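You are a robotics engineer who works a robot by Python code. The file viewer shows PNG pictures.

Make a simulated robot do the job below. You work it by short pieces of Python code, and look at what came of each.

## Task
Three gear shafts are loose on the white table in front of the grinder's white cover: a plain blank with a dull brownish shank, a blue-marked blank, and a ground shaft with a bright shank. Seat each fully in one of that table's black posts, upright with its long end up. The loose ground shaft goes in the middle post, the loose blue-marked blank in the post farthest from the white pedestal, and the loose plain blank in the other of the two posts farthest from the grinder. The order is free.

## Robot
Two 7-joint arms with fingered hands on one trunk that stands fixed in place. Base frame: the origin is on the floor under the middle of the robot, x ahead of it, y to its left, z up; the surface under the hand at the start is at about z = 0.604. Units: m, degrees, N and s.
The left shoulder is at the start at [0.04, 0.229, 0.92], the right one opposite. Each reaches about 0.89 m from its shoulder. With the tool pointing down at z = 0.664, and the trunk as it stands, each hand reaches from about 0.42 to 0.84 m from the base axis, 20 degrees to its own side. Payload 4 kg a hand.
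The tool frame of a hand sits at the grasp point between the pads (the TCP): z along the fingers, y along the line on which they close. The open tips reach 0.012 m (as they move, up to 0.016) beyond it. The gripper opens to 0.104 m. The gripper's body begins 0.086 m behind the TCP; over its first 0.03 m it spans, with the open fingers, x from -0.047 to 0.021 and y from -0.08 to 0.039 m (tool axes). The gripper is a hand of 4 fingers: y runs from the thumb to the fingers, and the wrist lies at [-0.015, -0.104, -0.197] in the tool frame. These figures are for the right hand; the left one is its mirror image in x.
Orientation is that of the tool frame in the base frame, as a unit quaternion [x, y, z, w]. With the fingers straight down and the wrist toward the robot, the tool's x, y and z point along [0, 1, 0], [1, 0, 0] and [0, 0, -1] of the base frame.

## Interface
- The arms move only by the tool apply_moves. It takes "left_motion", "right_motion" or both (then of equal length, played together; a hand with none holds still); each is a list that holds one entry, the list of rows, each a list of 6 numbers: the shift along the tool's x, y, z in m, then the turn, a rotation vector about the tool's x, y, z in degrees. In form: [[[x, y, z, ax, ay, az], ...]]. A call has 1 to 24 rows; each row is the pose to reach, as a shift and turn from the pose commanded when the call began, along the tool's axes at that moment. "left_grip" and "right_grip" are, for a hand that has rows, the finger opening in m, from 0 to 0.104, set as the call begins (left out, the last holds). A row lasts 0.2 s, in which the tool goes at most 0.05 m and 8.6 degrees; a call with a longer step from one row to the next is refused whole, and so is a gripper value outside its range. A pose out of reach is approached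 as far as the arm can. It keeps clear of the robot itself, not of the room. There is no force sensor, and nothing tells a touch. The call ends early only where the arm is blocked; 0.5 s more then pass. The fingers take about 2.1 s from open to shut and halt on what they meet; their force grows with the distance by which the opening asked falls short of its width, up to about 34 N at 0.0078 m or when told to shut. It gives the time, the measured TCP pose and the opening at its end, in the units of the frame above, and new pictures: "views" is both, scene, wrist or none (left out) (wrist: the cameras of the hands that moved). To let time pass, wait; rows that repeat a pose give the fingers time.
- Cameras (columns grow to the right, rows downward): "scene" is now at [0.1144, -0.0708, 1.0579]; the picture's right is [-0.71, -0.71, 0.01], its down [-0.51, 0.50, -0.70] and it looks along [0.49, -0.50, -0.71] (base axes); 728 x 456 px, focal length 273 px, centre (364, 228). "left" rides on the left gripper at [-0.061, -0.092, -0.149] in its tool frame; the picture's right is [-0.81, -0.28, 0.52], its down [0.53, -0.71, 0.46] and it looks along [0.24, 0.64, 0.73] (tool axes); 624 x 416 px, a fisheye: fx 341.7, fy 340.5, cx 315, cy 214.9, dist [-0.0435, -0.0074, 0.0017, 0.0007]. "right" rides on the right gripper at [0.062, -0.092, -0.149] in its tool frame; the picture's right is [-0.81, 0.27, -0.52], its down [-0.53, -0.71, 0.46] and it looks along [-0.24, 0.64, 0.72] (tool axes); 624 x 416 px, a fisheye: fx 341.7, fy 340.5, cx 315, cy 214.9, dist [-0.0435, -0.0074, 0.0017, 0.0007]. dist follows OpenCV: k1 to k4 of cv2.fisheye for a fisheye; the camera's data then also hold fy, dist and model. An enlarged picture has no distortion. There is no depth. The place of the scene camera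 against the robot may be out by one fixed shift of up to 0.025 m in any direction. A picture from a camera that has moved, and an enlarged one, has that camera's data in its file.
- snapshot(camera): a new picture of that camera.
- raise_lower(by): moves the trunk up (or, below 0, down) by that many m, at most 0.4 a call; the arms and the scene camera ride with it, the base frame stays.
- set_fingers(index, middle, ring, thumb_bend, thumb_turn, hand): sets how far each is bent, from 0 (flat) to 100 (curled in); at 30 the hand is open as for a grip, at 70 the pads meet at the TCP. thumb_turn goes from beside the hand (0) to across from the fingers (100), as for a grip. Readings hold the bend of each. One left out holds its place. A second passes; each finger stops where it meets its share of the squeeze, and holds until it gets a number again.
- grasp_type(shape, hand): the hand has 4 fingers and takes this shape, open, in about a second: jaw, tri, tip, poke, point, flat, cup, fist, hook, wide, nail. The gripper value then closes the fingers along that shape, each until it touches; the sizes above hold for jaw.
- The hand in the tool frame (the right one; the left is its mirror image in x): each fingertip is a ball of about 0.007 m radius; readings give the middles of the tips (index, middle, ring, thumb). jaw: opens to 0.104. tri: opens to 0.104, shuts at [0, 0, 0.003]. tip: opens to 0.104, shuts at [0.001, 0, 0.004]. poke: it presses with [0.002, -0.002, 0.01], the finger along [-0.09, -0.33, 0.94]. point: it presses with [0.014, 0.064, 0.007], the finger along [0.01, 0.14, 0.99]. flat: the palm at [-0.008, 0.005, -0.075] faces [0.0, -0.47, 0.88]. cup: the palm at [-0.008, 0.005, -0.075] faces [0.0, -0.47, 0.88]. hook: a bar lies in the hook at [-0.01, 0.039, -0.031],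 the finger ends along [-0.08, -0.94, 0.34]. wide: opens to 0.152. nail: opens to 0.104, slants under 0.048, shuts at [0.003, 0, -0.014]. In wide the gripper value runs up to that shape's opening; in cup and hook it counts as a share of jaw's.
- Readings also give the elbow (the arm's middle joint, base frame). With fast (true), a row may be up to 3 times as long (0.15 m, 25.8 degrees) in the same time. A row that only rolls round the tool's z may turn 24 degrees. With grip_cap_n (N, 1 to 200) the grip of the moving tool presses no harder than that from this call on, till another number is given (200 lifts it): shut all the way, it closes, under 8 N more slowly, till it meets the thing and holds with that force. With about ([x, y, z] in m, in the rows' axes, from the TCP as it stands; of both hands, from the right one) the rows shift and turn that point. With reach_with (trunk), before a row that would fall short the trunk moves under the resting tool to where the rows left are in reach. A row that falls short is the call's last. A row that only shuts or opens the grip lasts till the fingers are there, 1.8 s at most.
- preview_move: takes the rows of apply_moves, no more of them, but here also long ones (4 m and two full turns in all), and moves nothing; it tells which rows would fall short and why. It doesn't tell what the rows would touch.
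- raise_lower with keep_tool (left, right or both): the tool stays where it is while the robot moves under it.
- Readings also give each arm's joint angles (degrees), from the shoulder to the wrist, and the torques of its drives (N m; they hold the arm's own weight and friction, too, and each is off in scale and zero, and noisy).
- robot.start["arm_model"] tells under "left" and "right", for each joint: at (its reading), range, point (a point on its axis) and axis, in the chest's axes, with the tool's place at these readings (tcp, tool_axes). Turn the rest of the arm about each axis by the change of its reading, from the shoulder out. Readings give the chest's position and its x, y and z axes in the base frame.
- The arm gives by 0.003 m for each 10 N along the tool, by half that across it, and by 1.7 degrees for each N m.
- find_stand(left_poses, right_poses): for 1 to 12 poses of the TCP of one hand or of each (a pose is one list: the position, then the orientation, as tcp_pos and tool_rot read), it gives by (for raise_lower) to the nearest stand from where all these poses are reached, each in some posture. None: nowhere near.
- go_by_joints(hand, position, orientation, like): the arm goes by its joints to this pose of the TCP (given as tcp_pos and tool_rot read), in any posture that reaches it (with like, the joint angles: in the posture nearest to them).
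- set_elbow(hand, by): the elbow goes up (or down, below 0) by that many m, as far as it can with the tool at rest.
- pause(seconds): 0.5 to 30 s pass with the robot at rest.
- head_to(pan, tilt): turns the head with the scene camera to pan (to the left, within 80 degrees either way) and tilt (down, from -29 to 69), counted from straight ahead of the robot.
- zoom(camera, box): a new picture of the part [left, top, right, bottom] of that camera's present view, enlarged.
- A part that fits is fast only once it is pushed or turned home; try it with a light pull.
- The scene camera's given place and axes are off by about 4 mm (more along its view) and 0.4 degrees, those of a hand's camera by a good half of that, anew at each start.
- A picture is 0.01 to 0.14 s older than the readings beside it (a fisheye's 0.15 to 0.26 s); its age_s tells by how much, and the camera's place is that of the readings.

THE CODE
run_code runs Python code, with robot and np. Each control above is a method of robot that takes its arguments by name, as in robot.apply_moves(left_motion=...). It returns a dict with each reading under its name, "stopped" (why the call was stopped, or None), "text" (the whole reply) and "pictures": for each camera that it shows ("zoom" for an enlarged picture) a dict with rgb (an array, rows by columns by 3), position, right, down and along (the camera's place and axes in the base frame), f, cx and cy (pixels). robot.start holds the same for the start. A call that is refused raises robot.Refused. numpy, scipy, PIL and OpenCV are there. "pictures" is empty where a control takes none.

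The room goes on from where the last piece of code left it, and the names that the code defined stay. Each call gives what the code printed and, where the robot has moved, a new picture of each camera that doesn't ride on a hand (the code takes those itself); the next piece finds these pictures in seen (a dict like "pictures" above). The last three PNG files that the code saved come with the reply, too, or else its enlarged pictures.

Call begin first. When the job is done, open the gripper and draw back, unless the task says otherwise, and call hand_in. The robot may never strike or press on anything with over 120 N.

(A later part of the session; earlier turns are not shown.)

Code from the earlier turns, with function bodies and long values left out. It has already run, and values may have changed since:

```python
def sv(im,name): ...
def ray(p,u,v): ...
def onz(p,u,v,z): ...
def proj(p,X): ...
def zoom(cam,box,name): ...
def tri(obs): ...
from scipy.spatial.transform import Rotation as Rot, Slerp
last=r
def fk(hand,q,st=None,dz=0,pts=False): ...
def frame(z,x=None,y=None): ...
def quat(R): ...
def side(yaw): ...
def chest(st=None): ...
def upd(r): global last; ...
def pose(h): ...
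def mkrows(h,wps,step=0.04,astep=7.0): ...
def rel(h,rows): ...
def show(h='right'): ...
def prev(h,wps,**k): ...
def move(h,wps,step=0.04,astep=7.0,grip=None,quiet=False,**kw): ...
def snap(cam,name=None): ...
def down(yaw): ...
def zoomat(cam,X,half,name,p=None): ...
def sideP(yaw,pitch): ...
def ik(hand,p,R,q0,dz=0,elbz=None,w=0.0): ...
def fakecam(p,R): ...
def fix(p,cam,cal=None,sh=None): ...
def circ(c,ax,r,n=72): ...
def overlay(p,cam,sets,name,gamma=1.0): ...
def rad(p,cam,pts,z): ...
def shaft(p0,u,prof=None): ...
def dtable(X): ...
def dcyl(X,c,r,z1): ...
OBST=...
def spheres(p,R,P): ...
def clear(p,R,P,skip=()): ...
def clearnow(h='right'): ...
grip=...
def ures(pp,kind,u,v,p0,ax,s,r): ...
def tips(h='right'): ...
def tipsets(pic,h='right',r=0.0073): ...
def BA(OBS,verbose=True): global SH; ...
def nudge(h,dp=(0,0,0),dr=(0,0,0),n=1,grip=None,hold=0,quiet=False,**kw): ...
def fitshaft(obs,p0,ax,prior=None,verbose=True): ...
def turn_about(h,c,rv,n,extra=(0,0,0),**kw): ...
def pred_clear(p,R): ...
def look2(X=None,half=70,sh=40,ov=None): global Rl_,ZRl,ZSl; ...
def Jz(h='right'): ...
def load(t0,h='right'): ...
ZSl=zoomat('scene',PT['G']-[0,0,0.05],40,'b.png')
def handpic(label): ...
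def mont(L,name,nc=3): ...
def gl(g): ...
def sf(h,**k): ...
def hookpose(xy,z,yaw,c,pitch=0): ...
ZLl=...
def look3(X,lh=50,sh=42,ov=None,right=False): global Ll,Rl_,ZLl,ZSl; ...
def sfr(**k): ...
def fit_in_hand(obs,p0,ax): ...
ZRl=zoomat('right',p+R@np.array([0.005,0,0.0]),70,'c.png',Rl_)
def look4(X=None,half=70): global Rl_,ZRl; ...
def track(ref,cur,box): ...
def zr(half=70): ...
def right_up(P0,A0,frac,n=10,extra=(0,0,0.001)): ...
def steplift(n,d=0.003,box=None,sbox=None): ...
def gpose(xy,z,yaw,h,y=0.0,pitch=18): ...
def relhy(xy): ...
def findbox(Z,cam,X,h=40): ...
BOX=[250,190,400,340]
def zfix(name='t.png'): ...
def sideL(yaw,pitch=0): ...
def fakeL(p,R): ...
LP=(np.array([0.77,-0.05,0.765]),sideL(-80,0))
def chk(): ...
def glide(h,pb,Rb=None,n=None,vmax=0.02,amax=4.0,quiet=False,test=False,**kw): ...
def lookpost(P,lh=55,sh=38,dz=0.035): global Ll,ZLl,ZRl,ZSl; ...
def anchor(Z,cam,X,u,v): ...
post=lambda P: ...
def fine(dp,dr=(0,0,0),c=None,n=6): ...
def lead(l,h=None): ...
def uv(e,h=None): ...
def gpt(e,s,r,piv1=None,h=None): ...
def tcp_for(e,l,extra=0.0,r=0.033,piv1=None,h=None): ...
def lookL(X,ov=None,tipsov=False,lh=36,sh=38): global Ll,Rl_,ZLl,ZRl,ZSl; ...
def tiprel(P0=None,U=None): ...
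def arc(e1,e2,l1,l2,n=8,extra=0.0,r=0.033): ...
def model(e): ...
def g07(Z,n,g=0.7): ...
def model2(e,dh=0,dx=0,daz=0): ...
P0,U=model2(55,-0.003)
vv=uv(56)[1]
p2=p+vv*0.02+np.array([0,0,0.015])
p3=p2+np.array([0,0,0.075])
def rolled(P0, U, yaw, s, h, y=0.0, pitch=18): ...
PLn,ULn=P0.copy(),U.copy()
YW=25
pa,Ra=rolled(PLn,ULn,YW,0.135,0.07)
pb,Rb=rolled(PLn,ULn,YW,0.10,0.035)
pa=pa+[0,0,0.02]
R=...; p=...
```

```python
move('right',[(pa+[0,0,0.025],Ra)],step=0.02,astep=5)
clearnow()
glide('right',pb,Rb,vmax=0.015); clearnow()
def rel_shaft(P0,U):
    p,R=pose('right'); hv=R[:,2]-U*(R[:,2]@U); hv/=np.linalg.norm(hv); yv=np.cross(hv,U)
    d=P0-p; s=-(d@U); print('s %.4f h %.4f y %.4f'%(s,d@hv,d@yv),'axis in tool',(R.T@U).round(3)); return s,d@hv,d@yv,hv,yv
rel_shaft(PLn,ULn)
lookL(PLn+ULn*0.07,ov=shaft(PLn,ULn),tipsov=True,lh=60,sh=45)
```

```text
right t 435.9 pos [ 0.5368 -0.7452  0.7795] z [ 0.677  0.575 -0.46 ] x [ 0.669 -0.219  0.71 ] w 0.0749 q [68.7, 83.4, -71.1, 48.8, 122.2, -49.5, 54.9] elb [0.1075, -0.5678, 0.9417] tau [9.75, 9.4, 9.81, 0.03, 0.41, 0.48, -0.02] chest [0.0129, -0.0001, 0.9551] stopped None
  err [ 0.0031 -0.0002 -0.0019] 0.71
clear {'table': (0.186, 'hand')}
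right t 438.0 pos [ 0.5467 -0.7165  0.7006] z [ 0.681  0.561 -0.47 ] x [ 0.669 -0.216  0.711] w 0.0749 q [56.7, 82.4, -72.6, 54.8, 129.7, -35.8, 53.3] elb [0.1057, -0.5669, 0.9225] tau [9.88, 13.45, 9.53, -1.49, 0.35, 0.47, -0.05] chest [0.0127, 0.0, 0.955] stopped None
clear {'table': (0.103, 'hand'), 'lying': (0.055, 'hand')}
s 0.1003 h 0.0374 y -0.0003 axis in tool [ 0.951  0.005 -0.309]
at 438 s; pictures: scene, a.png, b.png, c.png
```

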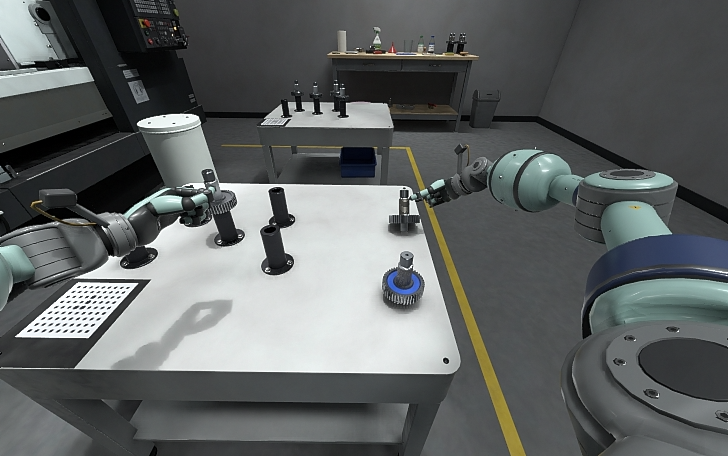

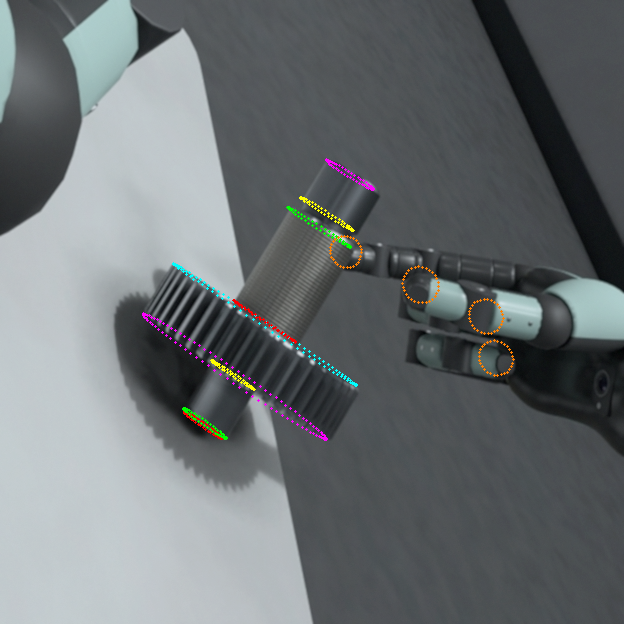

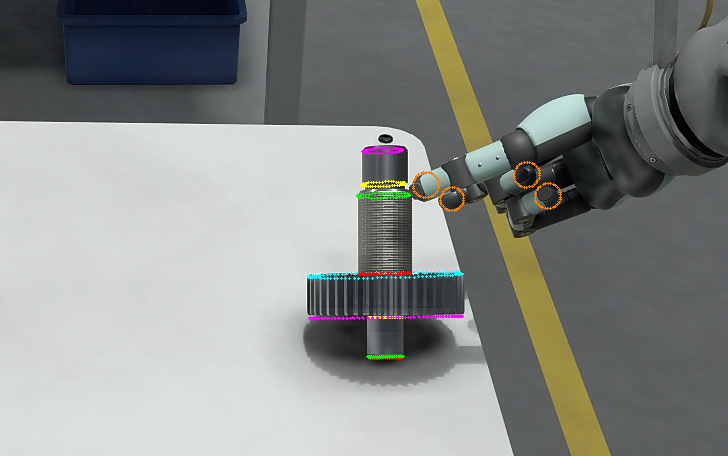

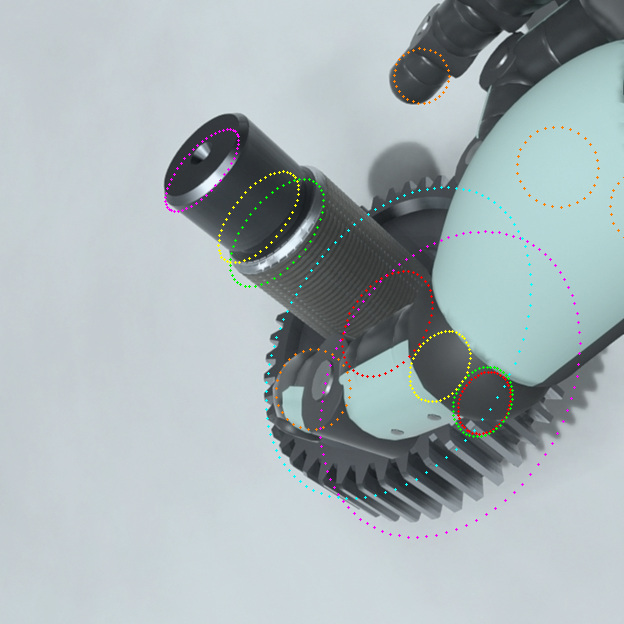

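```python
obs=[(ZRl,'right','pt',200,153,0.127,0),(ZSl,'scene','pt',385,149,0.127,0),(ZSl,'scene','pt',385,357,0,0),(ZLl,'left','pt',354,176,0.127,0),(ZLl,'left','pt',206,423,0,0),(ZRl,'right','circ',267,400,0.051,0.0465),(ZRl,'right','circ',405,179,0.051,0.0465)]
Pf,Uf=fitshaft(obs,PLn,ULn)
print(Pf+Uf*0.08-(PLn+ULn*0.08))
rel_shaft(Pf,Uf)
PLn,ULn=Pf,Uf
pc_,Rc_=rolled(PLn,ULn,YW,0.088,0.008)
print(pred_clear(pc_,Rc_))
glide('right',pc_,Rc_,vmax=0.008); rel_shaft(PLn,ULn)
lookL(PLn+ULn*0.07,ov=shaft(PLn,ULn),tipsov=True,lh=60,sh=45)
```

```text
p0 [ 0.5373 -0.6639  0.6097] axis [ 0.414 -0.38   0.827] tilt 34.2 res [-1.3  0.6 -1.  -0.2 -0.3  0.2 -0.2 -1.1  1.1  1.6  0.  -0.   1.9 -0.1
 -0.1 -0.1 -1.3]
[ 0.00058105 -0.00327011  0.00030674]
s 0.1001 h 0.0368 y 0.0009 axis in tool [ 0.947 -0.004 -0.32 ]
{'table': (0.079, 'hand'), 'lying': (0.025, 'hand')}
right t 440.1 pos [ 0.5664 -0.6993  0.6853] z [ 0.684  0.563 -0.463] x [ 0.663 -0.215  0.717] w 0.0749 q [56.0, 79.6, -72.7, 55.0, 128.1, -32.8, 55.1] elb [0.1207, -0.5606, 0.9124] tau [10.61, 12.57, 9.36, -1.26, 0.23, 0.5, -0.09] chest [0.0127, 0.0, 0.955] stopped None
s 0.0880 h 0.0079 y 0.0022 axis in tool [ 0.95  -0.001 -0.313]
at 441 s; pictures: scene, a.png, b.png, c.png
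```

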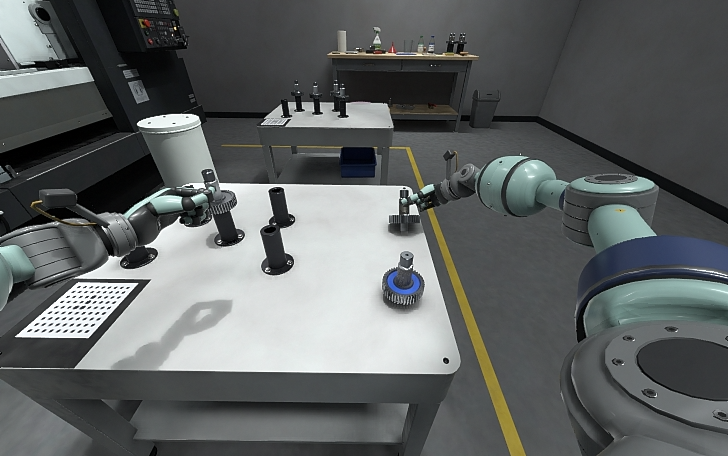

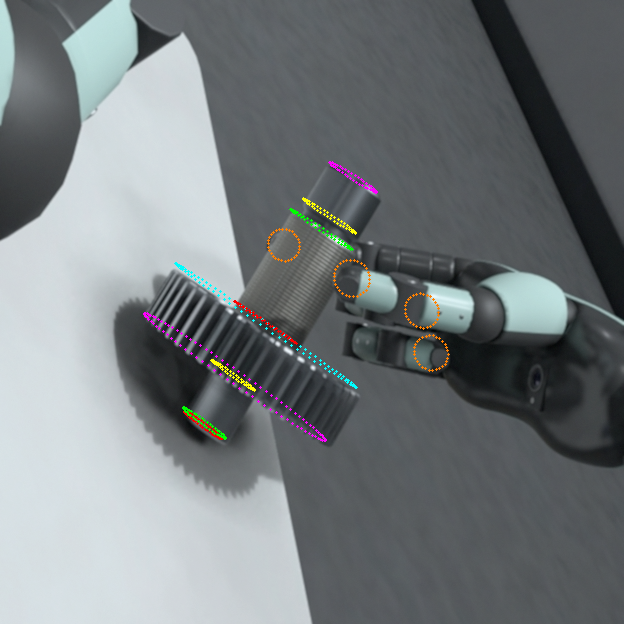

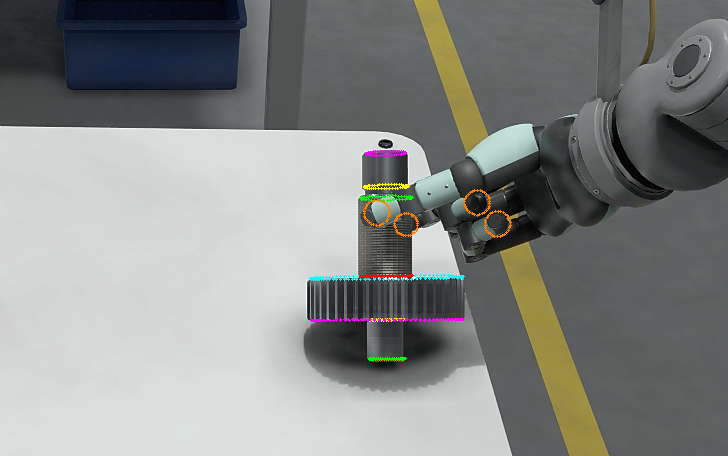

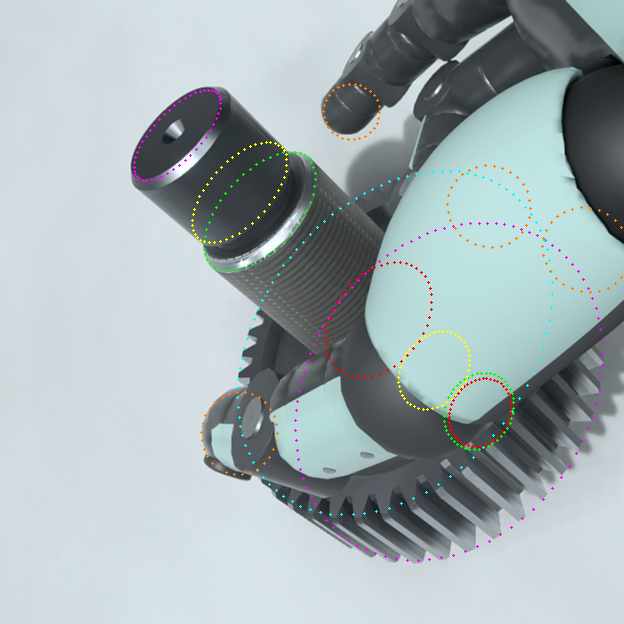

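```python
s_,h_,y_,hv,yv=rel_shaft(PLn,ULn)
dp=ULn*(0.0805-s_)+hv*(h_+0.005)+yv*(y_)
nudge('right',dp,n=6,hold=1); grip('right',0.047,2)
upd(robot.pause(seconds=0.5)); TAU0=np.array(last['right_joint torques']); rel_shaft(PLn,ULn)
lookL(PLn+ULn*0.07,ov=shaft(PLn,ULn),tipsov=True,lh=60,sh=45)
```

```text
s 0.0879 h 0.0079 y 0.0020 axis in tool [ 0.949 -0.001 -0.315]
right t 442.1 pos [ 0.5764 -0.6925  0.6748] z [ 0.683  0.564 -0.464] x [ 0.664 -0.215  0.716] w 0.0749 q [55.6, 78.0, -72.7, 54.3, 127.5, -31.7, 55.7] elb [0.1251, -0.5598, 0.907] tau [11.41, 12.54, 9.46, -1.19, 0.11, 0.47, -0.01] chest [0.0127, 0.0, 0.955] stopped None
w 0.0474 [52.0, 93.0, 95.0, 52.0, 100.0] [[0.0002, 0.0301, 0.0037], [-0.009, -0.0042, -0.0469], [-0.0258, -0.0069, -0.0557], [-0.0002, -0.0308, 0.0033]] None
s 0.0811 h -0.0060 y -0.0008 axis in tool [ 0.949 -0.001 -0.315]
at 445 s; pictures: scene, a.png, b.png, c.png
```

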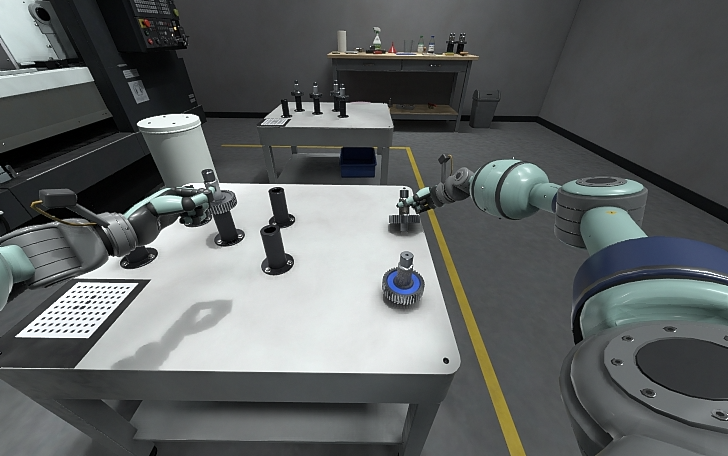

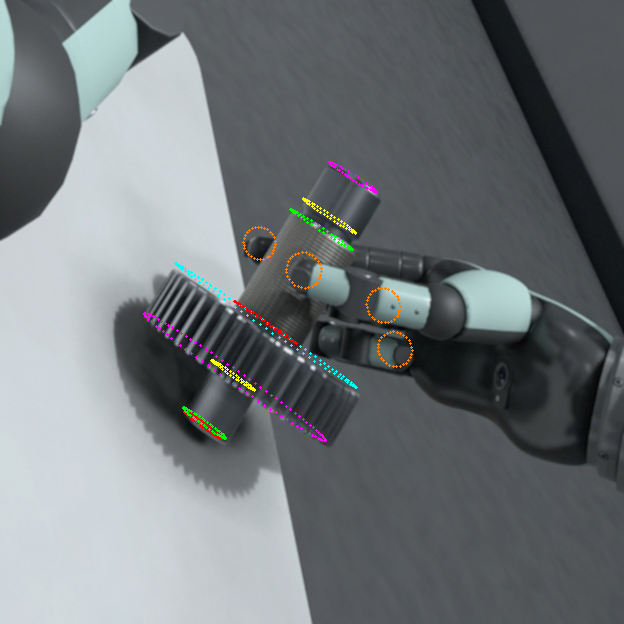

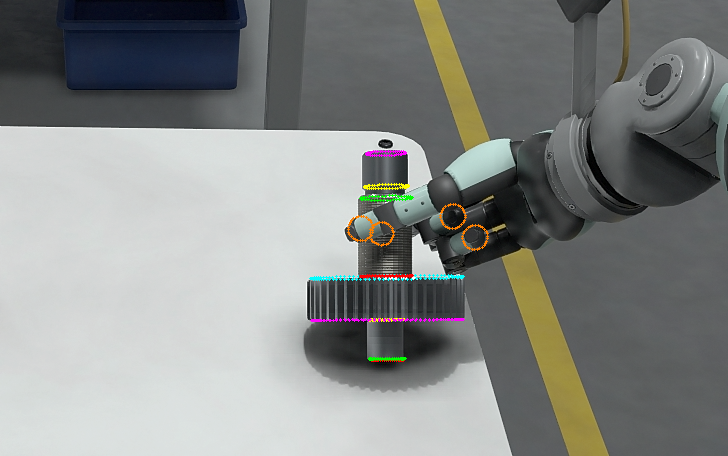

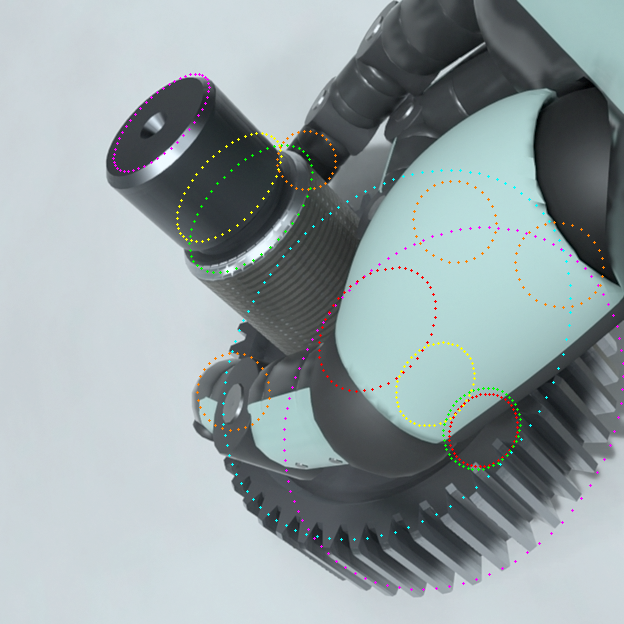

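```python
nudge('right',hv*0.004,n=3,hold=1,quiet=True)
grip('right',0.0,3)
upd(robot.pause(seconds=0.5)); rel_shaft(PLn,ULn); print(np.array(last['right_joint torques'])-TAU0)
lookL(PLn+ULn*0.07,ov=shaft(PLn,ULn),tipsov=True,lh=60,sh=45)
```

```text
w 0.0163 [67.0, 99.0, 100.0, 62.0, 100.0] [[0.0011, 0.0117, 0.0028], [-0.0084, -0.0002, -0.0569], [-0.0249, -0.0057, -0.0642], [0.0019, -0.0142, 0.0011]] None
s 0.0785 h -0.0098 y -0.0011 axis in tool [ 0.95  -0.002 -0.311]
[ 3.14  2.08  2.94 -0.49  0.36  0.32 -0.02]
at 449 s; pictures: scene, a.png, b.png, c.png
```

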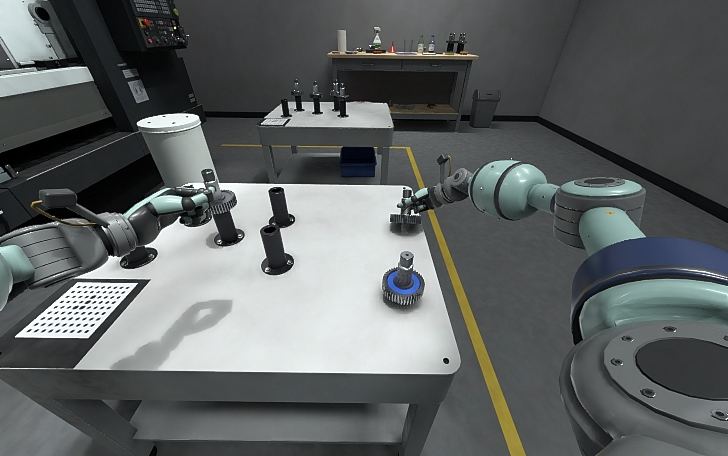

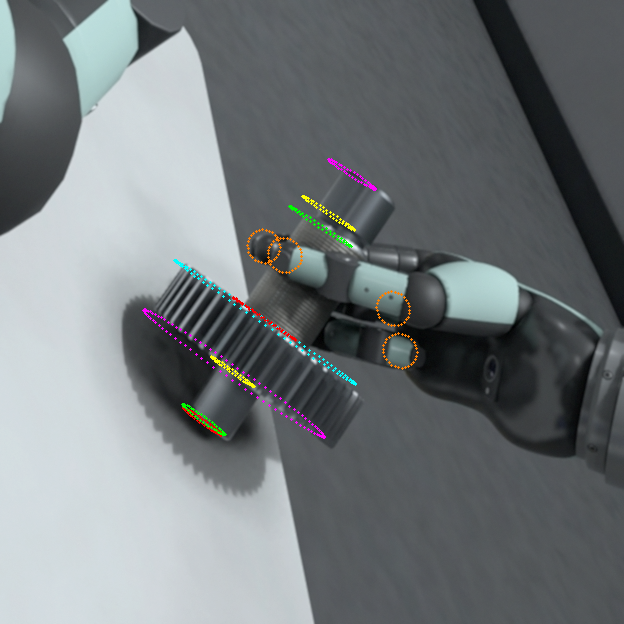

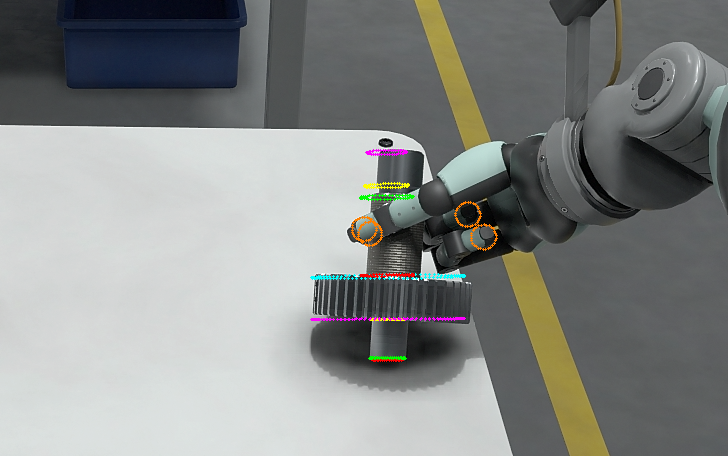

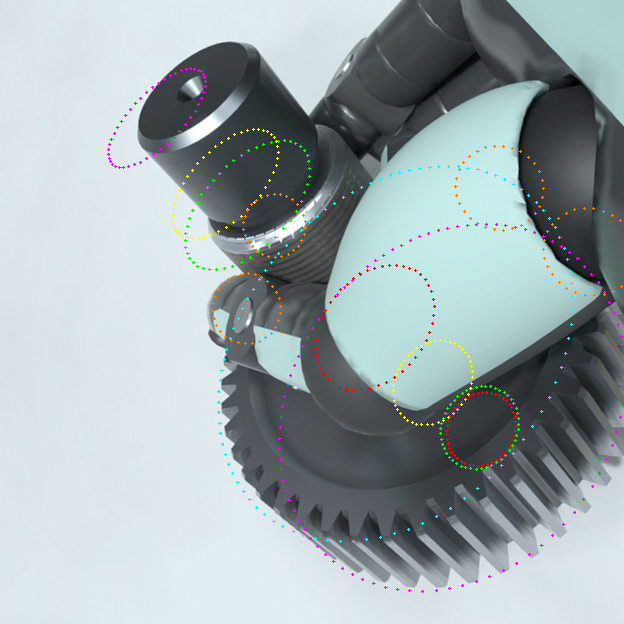

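```python
obs=[(ZRl,'right','pt',190,91,0.127,0),(ZSl,'scene','pt',401,151,0.127,0),(ZSl,'scene','pt',389,359,0,0),(ZLl,'left','pt',368,181,0.127,0),(ZLl,'left','pt',208,423,0,0),(ZRl,'right','circ',224,400,0.051,0.0465)]
Pf,Uf=fitshaft(obs,PLn,ULn); rel_shaft(Pf,Uf)
ZRa=zfix('t.png')
P1,U1=right_up(Pf,Uf,0.5,n=14,extra=(0,0,0.0005))
upd(robot.pause(seconds=0.5)); print(last['right_bend'],np.array(last['right_joint torques'])-TAU0)
lookL(P1+U1*0.07,ov=shaft(P1,U1),tipsov=False,lh=60,sh=45)
```

```text
p0 [ 0.5356 -0.6641  0.6119] axis [ 0.377 -0.43   0.82 ] tilt 34.9 res [-0.3  0.3 -0.2 -0.1 -0.  -0.   0.1 -0.6  0.7 -0.2  0.4 -1.3  0.2 -0.2
  0.3  0.4]
s 0.0767 h -0.0161 y 0.0000 axis in tool [ 0.932  0.03  -0.361]
{'table': (0.069, 'hand'), 'lying': (0.008, 'hand')} [ 0.54076219 -0.6702412   0.6035    ] 34.8773822911419
[68.0, 100.0, 100.0, 62.0, 100.0] [2.7  1.98 3.09 0.14 0.45 0.26 0.04]
at 450 s; pictures: scene, a.png, b.png, c.png
```

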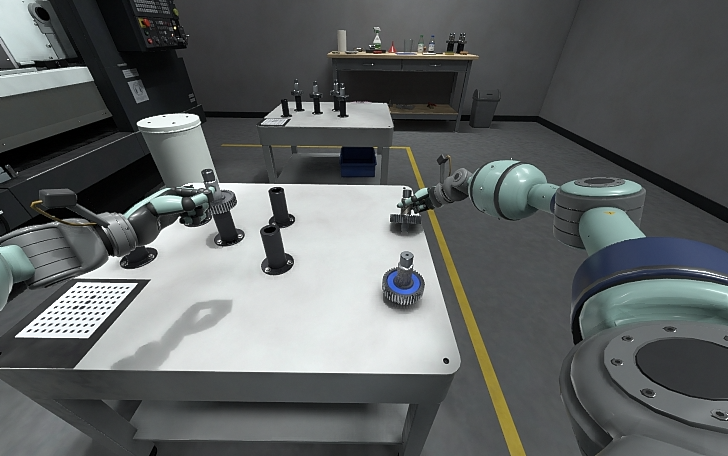

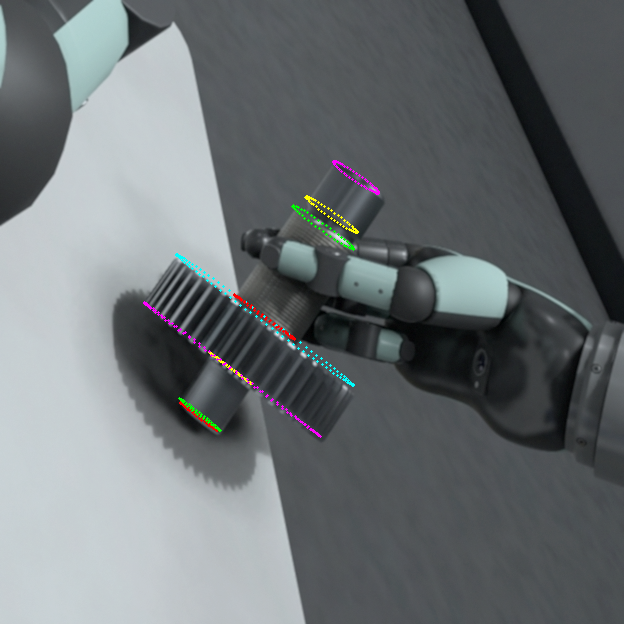

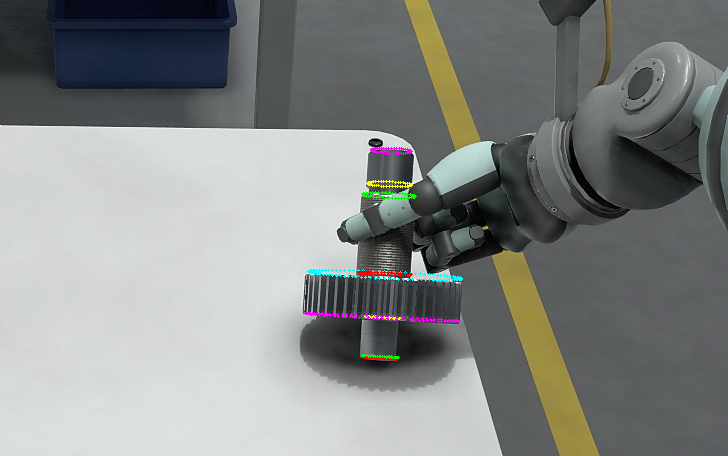

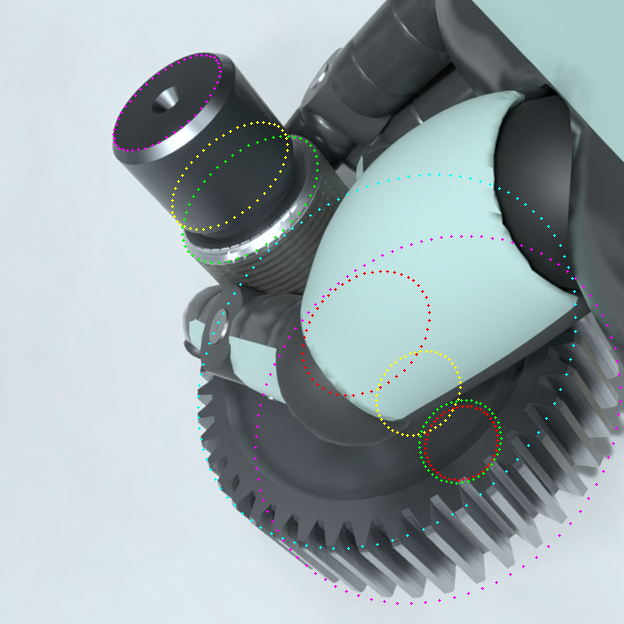

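```python
OBST.pop('lying')
P1,U1=right_up(Pf,Uf,0.5,n=14,extra=(0,0,0.0005))
upd(robot.pause(seconds=0.5)); print(last['right_bend'],np.array(last['right_joint torques'])-TAU0)
lookL(P1+U1*0.07,ov=shaft(P1,U1),tipsov=False,lh=60,sh=45)
```

```text
{'table': (0.069, 'hand')} [ 0.54076219 -0.6702412   0.6035    ] 34.8773822911419
right t 453.4 pos [ 0.5657 -0.6721  0.682 ] z [ 0.779  0.456 -0.431] x [ 0.502 -0.04   0.864] w 0.0153 q [44.3, 85.9, -71.0, 73.9, 130.9, -3.6, 49.4] elb [0.0825, -0.5708, 0.9254] tau [16.63, 20.49, 20.09, -2.42, 0.38, 1.97, 0.39] chest [0.0143, -0.0006, 0.9563] stopped None
clear {'table': (0.07, 'hand')}
[69.0, 100.0, 100.0, 62.0, 100.0] [ 5.17  7.76 10.99 -1.46  0.26  1.48  0.41]
at 454 s; pictures: scene, a.png, b.png, c.png
```

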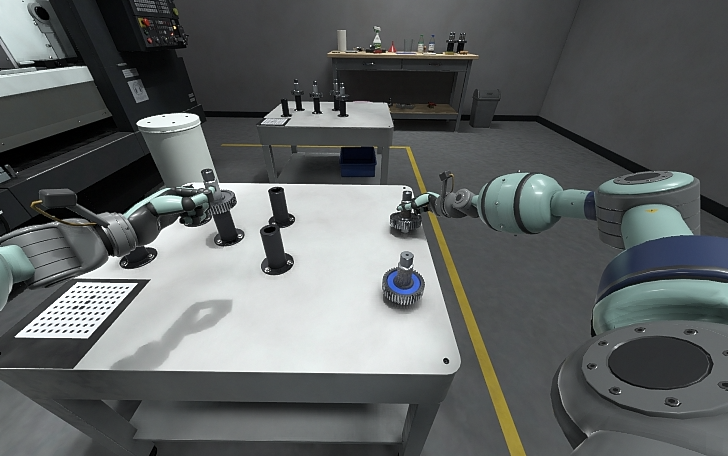

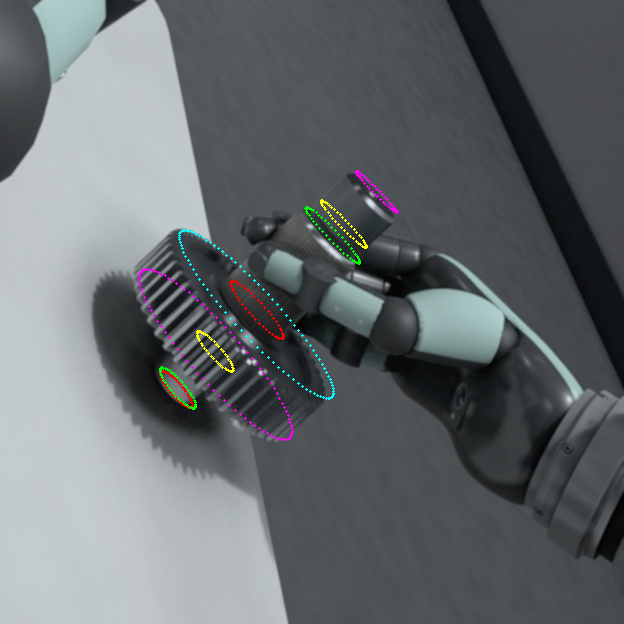

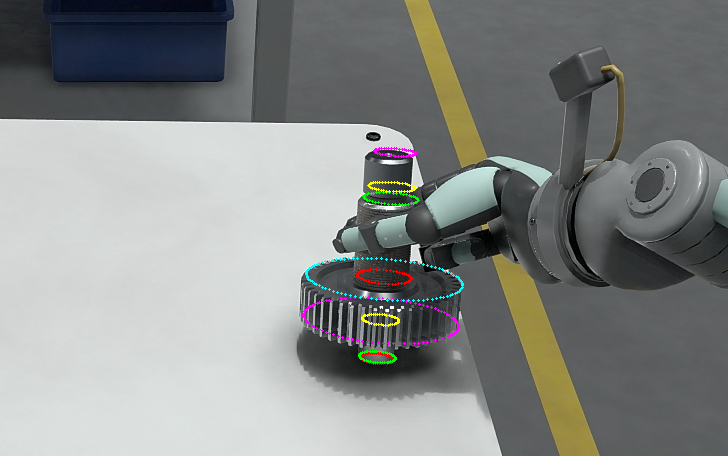

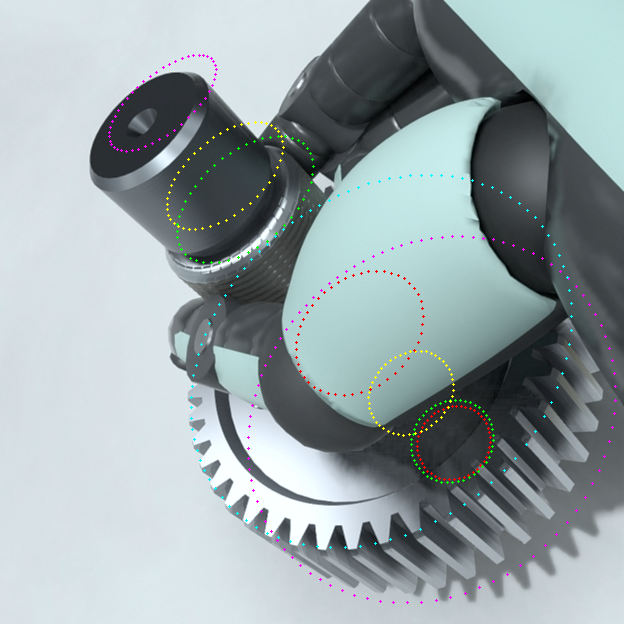

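```python
obs=[(ZRl,'right','pt',142,123,0.127,0),(ZSl,'scene','pt',388,156,0.127,0),(ZLl,'left','pt',371,193,0.127,0),(ZRl,'right','circ',189,400,0.051,0.0465),(ZRl,'right','circ',290,544,0.051,0.0465),(ZRl,'right','circ',415,534,0.051,0.0465),
 (ZSl,'scene','circ',302,283,0.051,0.0465),(ZSl,'scene','circ',463,288,0.051,0.0465),(ZSl,'scene','circ',382,306,0.051,0.0465),(ZSl,'scene','circ',380,349,0.025,0.0465),(ZLl,'left','circ',135,268,0.025,0.0465),(ZLl,'left','circ',284,443,0.025,0.0465)]
Pf,Uf=fitshaft(obs,P1,U1); rel_shaft(Pf,Uf)
for Z,c,n in ((ZLl,'left','a.png'),(ZSl,'scene','b.png'),(ZRl,'right','c.png')): overlay(Z,c,shaft(Pf,Uf),n,0.7)
```

```text
p0 [ 0.5364 -0.6644  0.6068] axis [ 0.186 -0.17   0.968] tilt 14.6 res [-0.9  0.3 -1.1  0.1  0.1  0.   0.   0.1 -0.3 -0.6  0.5  0.3 -1.5 -2.7
 -0.4 -0.7 -0.7 -2.6]
s 0.0799 h -0.0156 y -0.0011 axis in tool [ 0.937 -0.03  -0.347]
at 454 s; pictures: a.png, b.png, c.png
```

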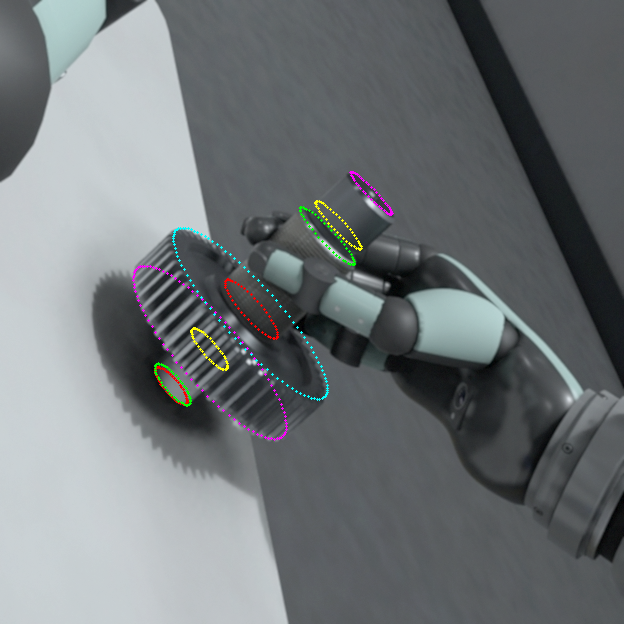

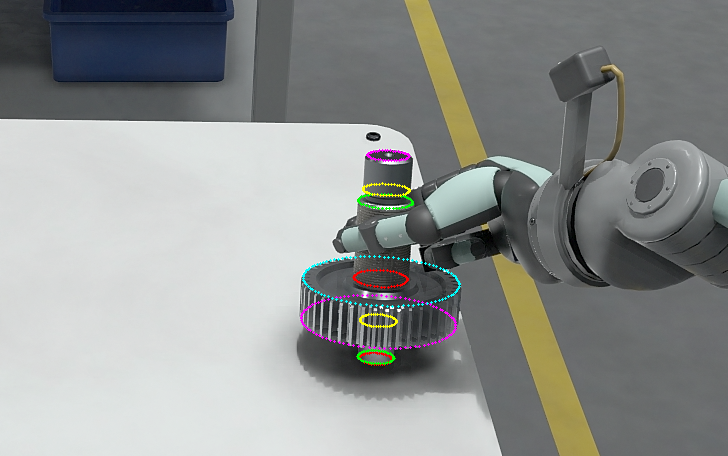

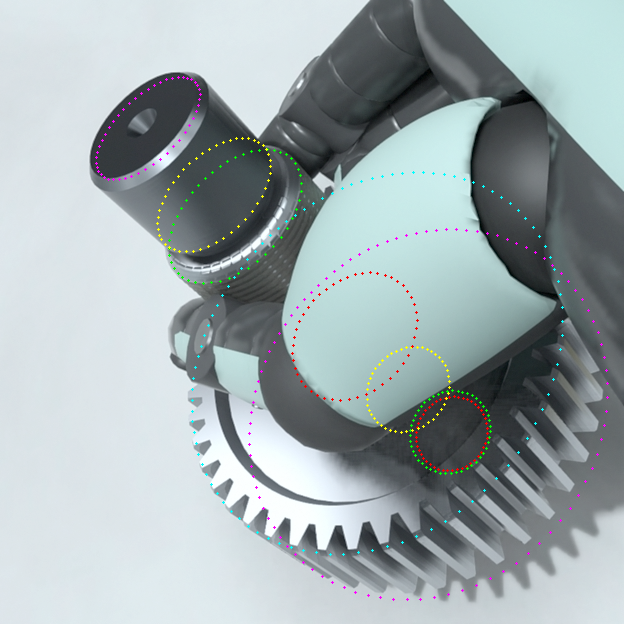

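```python
P1,U1=right_up(Pf,Uf,0.93,n=14,extra=(0,0,0.0))
upd(robot.pause(seconds=0.5)); print(last['right_bend'],np.array(last['right_joint torques'])-TAU0, P1,U1)
lookL(P1+U1*0.07,ov=shaft(P1,U1),tipsov=False,lh=60,sh=45)
```

```text
{'table': (0.065, 'hand')} [ 0.54320201 -0.67097358  0.6035    ] 14.58750233767238
right t 457.4 pos [ 0.5487 -0.6608  0.6825] z [ 0.845  0.395 -0.36 ] x [0.346 0.108 0.932] w 0.0152 q [-19.6, 76.3, 0.2, 80.4, 125.6, 5.5, 34.8] elb [0.0399, -0.5624, 0.8715] tau [13.56, 23.16, 18.57, 1.47, 0.01, 1.44, 0.31] chest [0.0137, -0.0009, 0.9566] stopped None
clear {'table': (0.064, 'hand')}
[70.0, 100.0, 100.0, 62.0, 100.0] [ 1.84 11.36 10.1   2.38 -0.12  1.08  0.4 ] [ 0.53601884 -0.66402944  0.60447269] [ 0.0131784  -0.01199665  0.99984119]
at 458 s; pictures: scene, a.png, b.png, c.png
```

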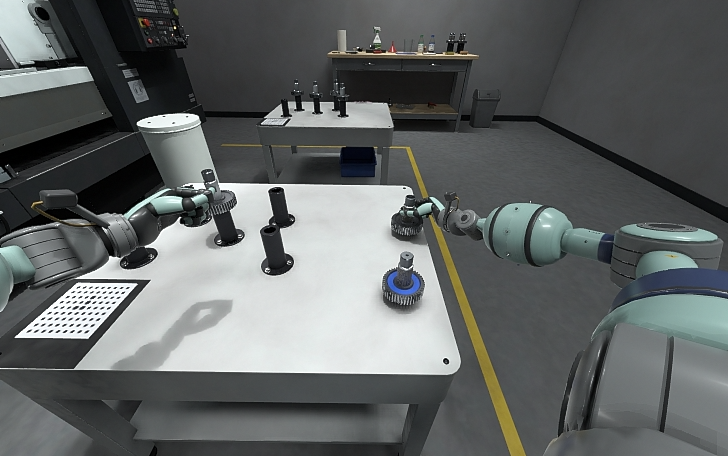

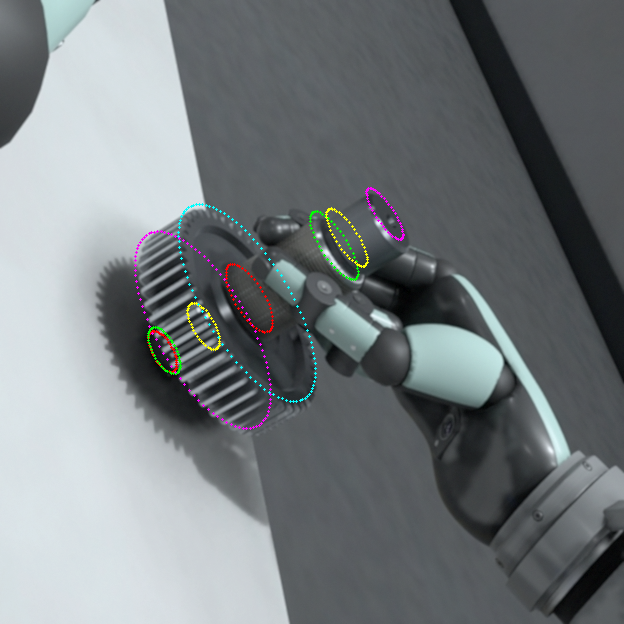

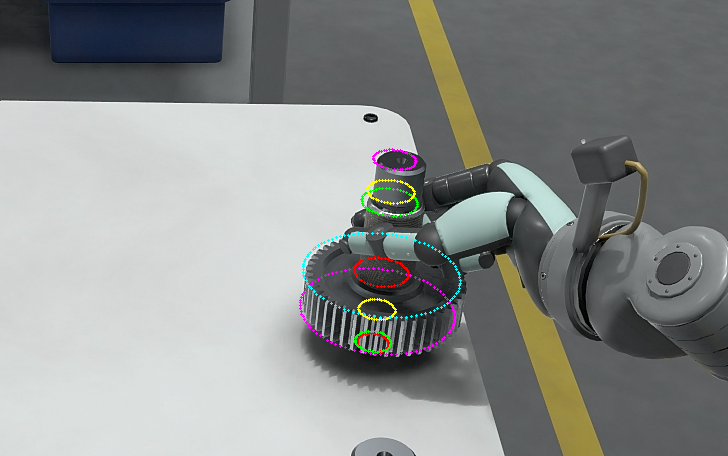

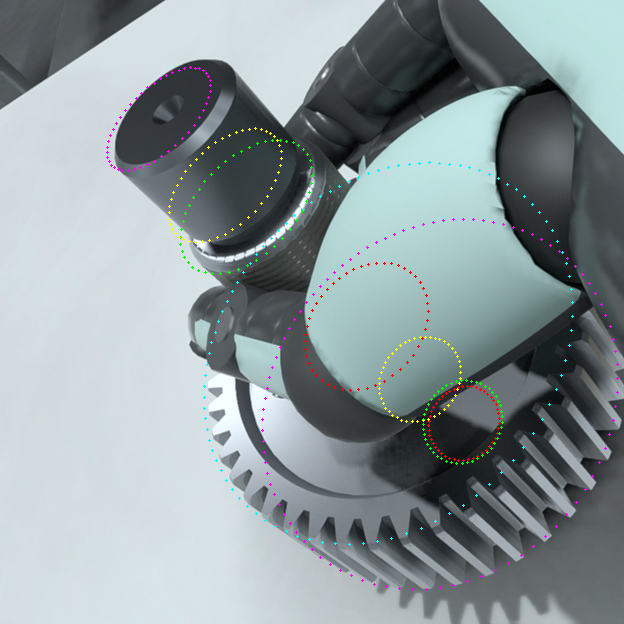

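```python
obs=[(ZRl,'right','pt',167,110,0.127,0),(ZSl,'scene','pt',402,160,0.127,0),(ZLl,'left','pt',391,219,0.127,0),(ZRl,'right','circ',208,410,0.051,0.0465),(ZRl,'right','circ',300,533,0.051,0.0465),(ZRl,'right','circ',415,536,0.051,0.0465),
 (ZSl,'scene','circ',305,272,0.051,0.0465),(ZSl,'scene','circ',466,282,0.051,0.0465),(ZSl,'scene','circ',382,318,0.051,0.0465),(ZSl,'scene','circ',382,357,0.025,0.0465),(ZLl,'left','circ',136,250,0.025,0.0465),(ZLl,'left','circ',255,433,0.025,0.0465)]
Pf,Uf=fitshaft(obs,P1,U1); rel_shaft(Pf,Uf)
Gxy=np.array([Pf[0],Pf[1],0.0]); print(BOX)
ZRa=zfix('c.png'); ZSa=zoomat('scene',Gxy+[0,0,0.685],42,'b.png')
TAU0=np.array(last['right_joint torques'])
```

```text
p0 [ 0.5342 -0.6639  0.6049] axis [ 0.001 -0.026  1.   ] tilt 1.5 res [-0.6 -0.2 -0.9  0.4  0.6 -0.4  0.1  0.2 -0.5 -0.1  0.6  0.1 -1.1 -1.5
 -0.5 -1.4 -2.6 -0.4]
s 0.0776 h -0.0152 y -0.0017 axis in tool [ 0.929 -0.023 -0.369]
[250, 190, 400, 340]
at 458 s; pictures: c.png, b.png
```

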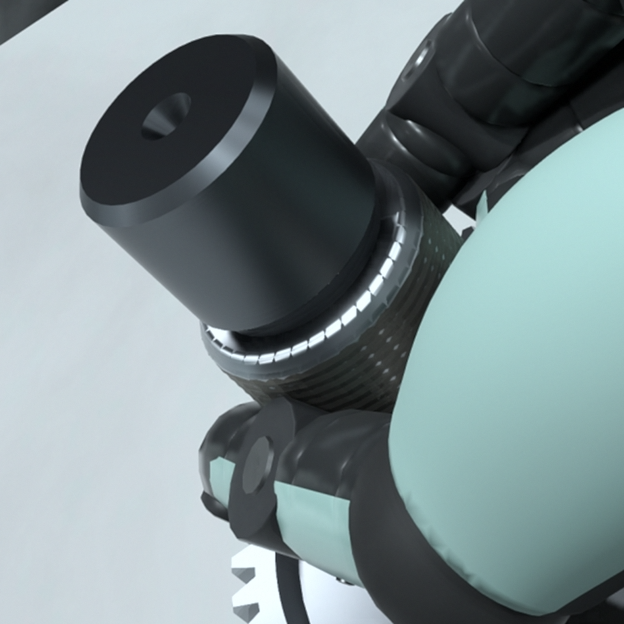

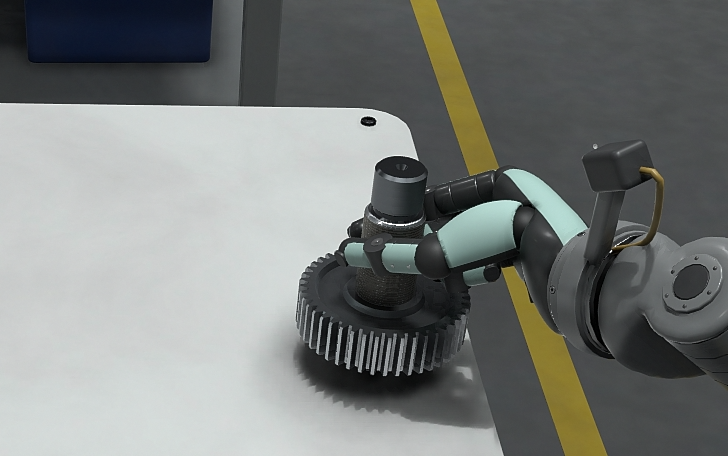

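```python
def steplift2(n,d=0.003,box=(120,70,215,160),sbox=(370,150,430,200)):
    for i in range(n):
        nudge('right',(0,0,d),n=2,hold=1,quiet=True); upd(robot.pause(seconds=0.5)); load(TAU0)
        Z=zfix('c.png'); S=zoomat('scene',Gxy+[0,0,0.685],42,'b.png')
        print('   ',last['right_tcp_pos'],last['right_bend'],last['right_gripper_width'],'hand px',track(ZRa,Z,box),'scene px',track(ZSa,S,sbox))
steplift2(3)
upd(robot.pause(seconds=2.0)); Z=zfix('c.png'); print(track(ZRa,Z,(120,70,215,160)))
ZLl=zoomat('left',Gxy+[0,0,0.66],60,'a.png')
```

```text
dtau [ 2.78  2.57  3.33  0.31 -0.04  0.49  0.13] Jz [0.495 0.404 0.516 0.08  0.02  0.144 0.036] Fz 6.0
    [0.5496, -0.6608, 0.6843] [70.0, 100.0, 100.0, 61.0, 100.0] 0.015 hand px (100, 67, 0.87) scene px (-1, 0, 0.91)
dtau [ 2.56  2.03  3.17  0.43 -0.01  0.51  0.16] Jz [0.496 0.401 0.518 0.074 0.02  0.145 0.036] Fz 5.5
    [0.5486, -0.6607, 0.6875] [70.0, 100.0, 100.0, 61.0, 100.0] 0.0148 hand px (102, 64, 0.87) scene px (1, -6, 0.88)
dtau [2.14 2.66 3.38 0.38 0.02 0.52 0.14] Jz [0.496 0.399 0.519 0.069 0.019 0.146 0.036] Fz 5.7
    [0.5506, -0.6614, 0.6912] [70.0, 100.0, 100.0, 61.0, 100.0] 0.0147 hand px (110, 55, 0.87) scene px (2, -12, 0.85)
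(5, -7, 0.87)
at 464 s; pictures: scene, b.png, c.png, a.png
```

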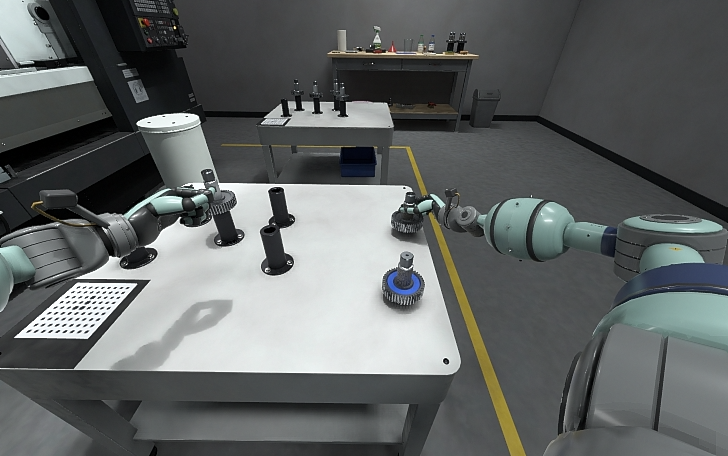

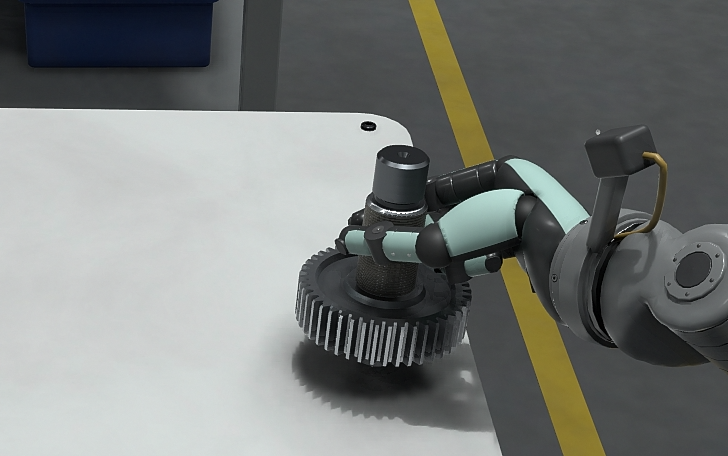

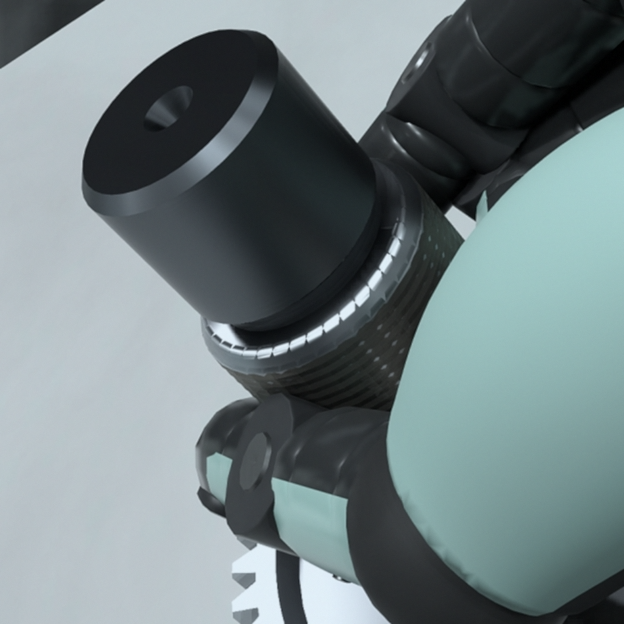

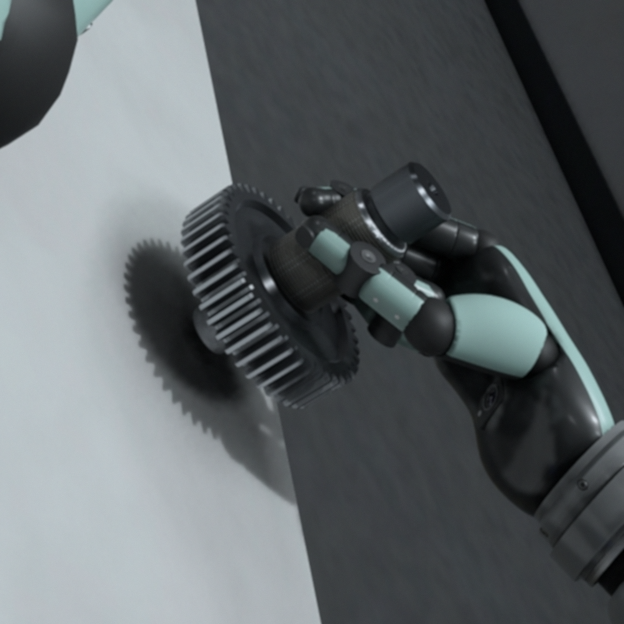

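```python
ZRa=zfix('t.png'); DB=(60,20,300,240)
print(LP[0]); show('left')
wps=[(np.array([0.70,-0.09,0.86]),sideL(-95,5)),(np.array(LP[0]),LP[1])]
prev('left',wps)
move('left',wps,step=0.025,astep=5)
upd(robot.pause(seconds=2.0)); Z=zfix('c.png'); print(track(ZRa,Z,DB)); show(); print(last['right_bend'],last['right_fingertips'])
snap('left','a.png')
```

```text
[ 0.77  -0.05   0.765]
left t 464.5 pos [ 0.6144 -0.2076  0.8591] z [-0.412 -0.894 -0.176] x [ 0.066  0.163 -0.984] w 0.0 q [99.9, 4.3, -122.7, 63.6, 52.0, 28.9, 139.0] elb [0.3859, 0.2277, 0.9998] tau [25.42, 0.72, 3.22, -2.74, -0.06, 0.39, -0.25] chest [0.014, -0.0012, 0.9566] stopped None
preview: every row is in reach
left fingertips at the last pose, as now bent (base frame): [[0.754, 0.008, 0.772], [0.752, 0.008, 0.757], [0.748, 0.013, 0.741], [0.783, -0.024, 0.787]]
left t 467.7 pos [ 0.7676 -0.0469  0.767 ] z [ 0.168 -0.986  0.005] x [ 0.005 -0.005 -1.   ] w 0.0 q [72.6, 15.3, -93.1, 51.3, 63.3, 18.3, 106.9] elb [0.3656, 0.2918, 0.8562] tau [25.93, -0.55, 3.16, 1.09, -0.29, 0.7, -0.15] chest [0.0139, -0.0011, 0.9566] stopped None
  err [-0.0024  0.0031  0.002 ] 0.51
(0, 0, 1.0)
right t 469.7 pos [ 0.5506 -0.6614  0.6912] z [ 0.845  0.395 -0.359] x [0.347 0.105 0.932] w 0.0143 q [-21.7, 78.2, 1.3, 81.1, 126.6, 6.1, 36.0] elb [0.0418, -0.5657, 0.8821] tau [16.0, 25.61, 22.5, 1.84, 0.09, 2.08, 0.5] chest [0.014, -0.0012, 0.9566] stopped None
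[70.0, 100.0, 100.0, 62.0, 100.0] [[0.0014, 0.0089, 0.0021], [-0.0089, -0.0008, -0.0594], [-0.0255, -0.0036, -0.0655], [0.0008, -0.0143, 0.001]]
at 470 s; pictures: scene, t.png, c.png, a.png
```

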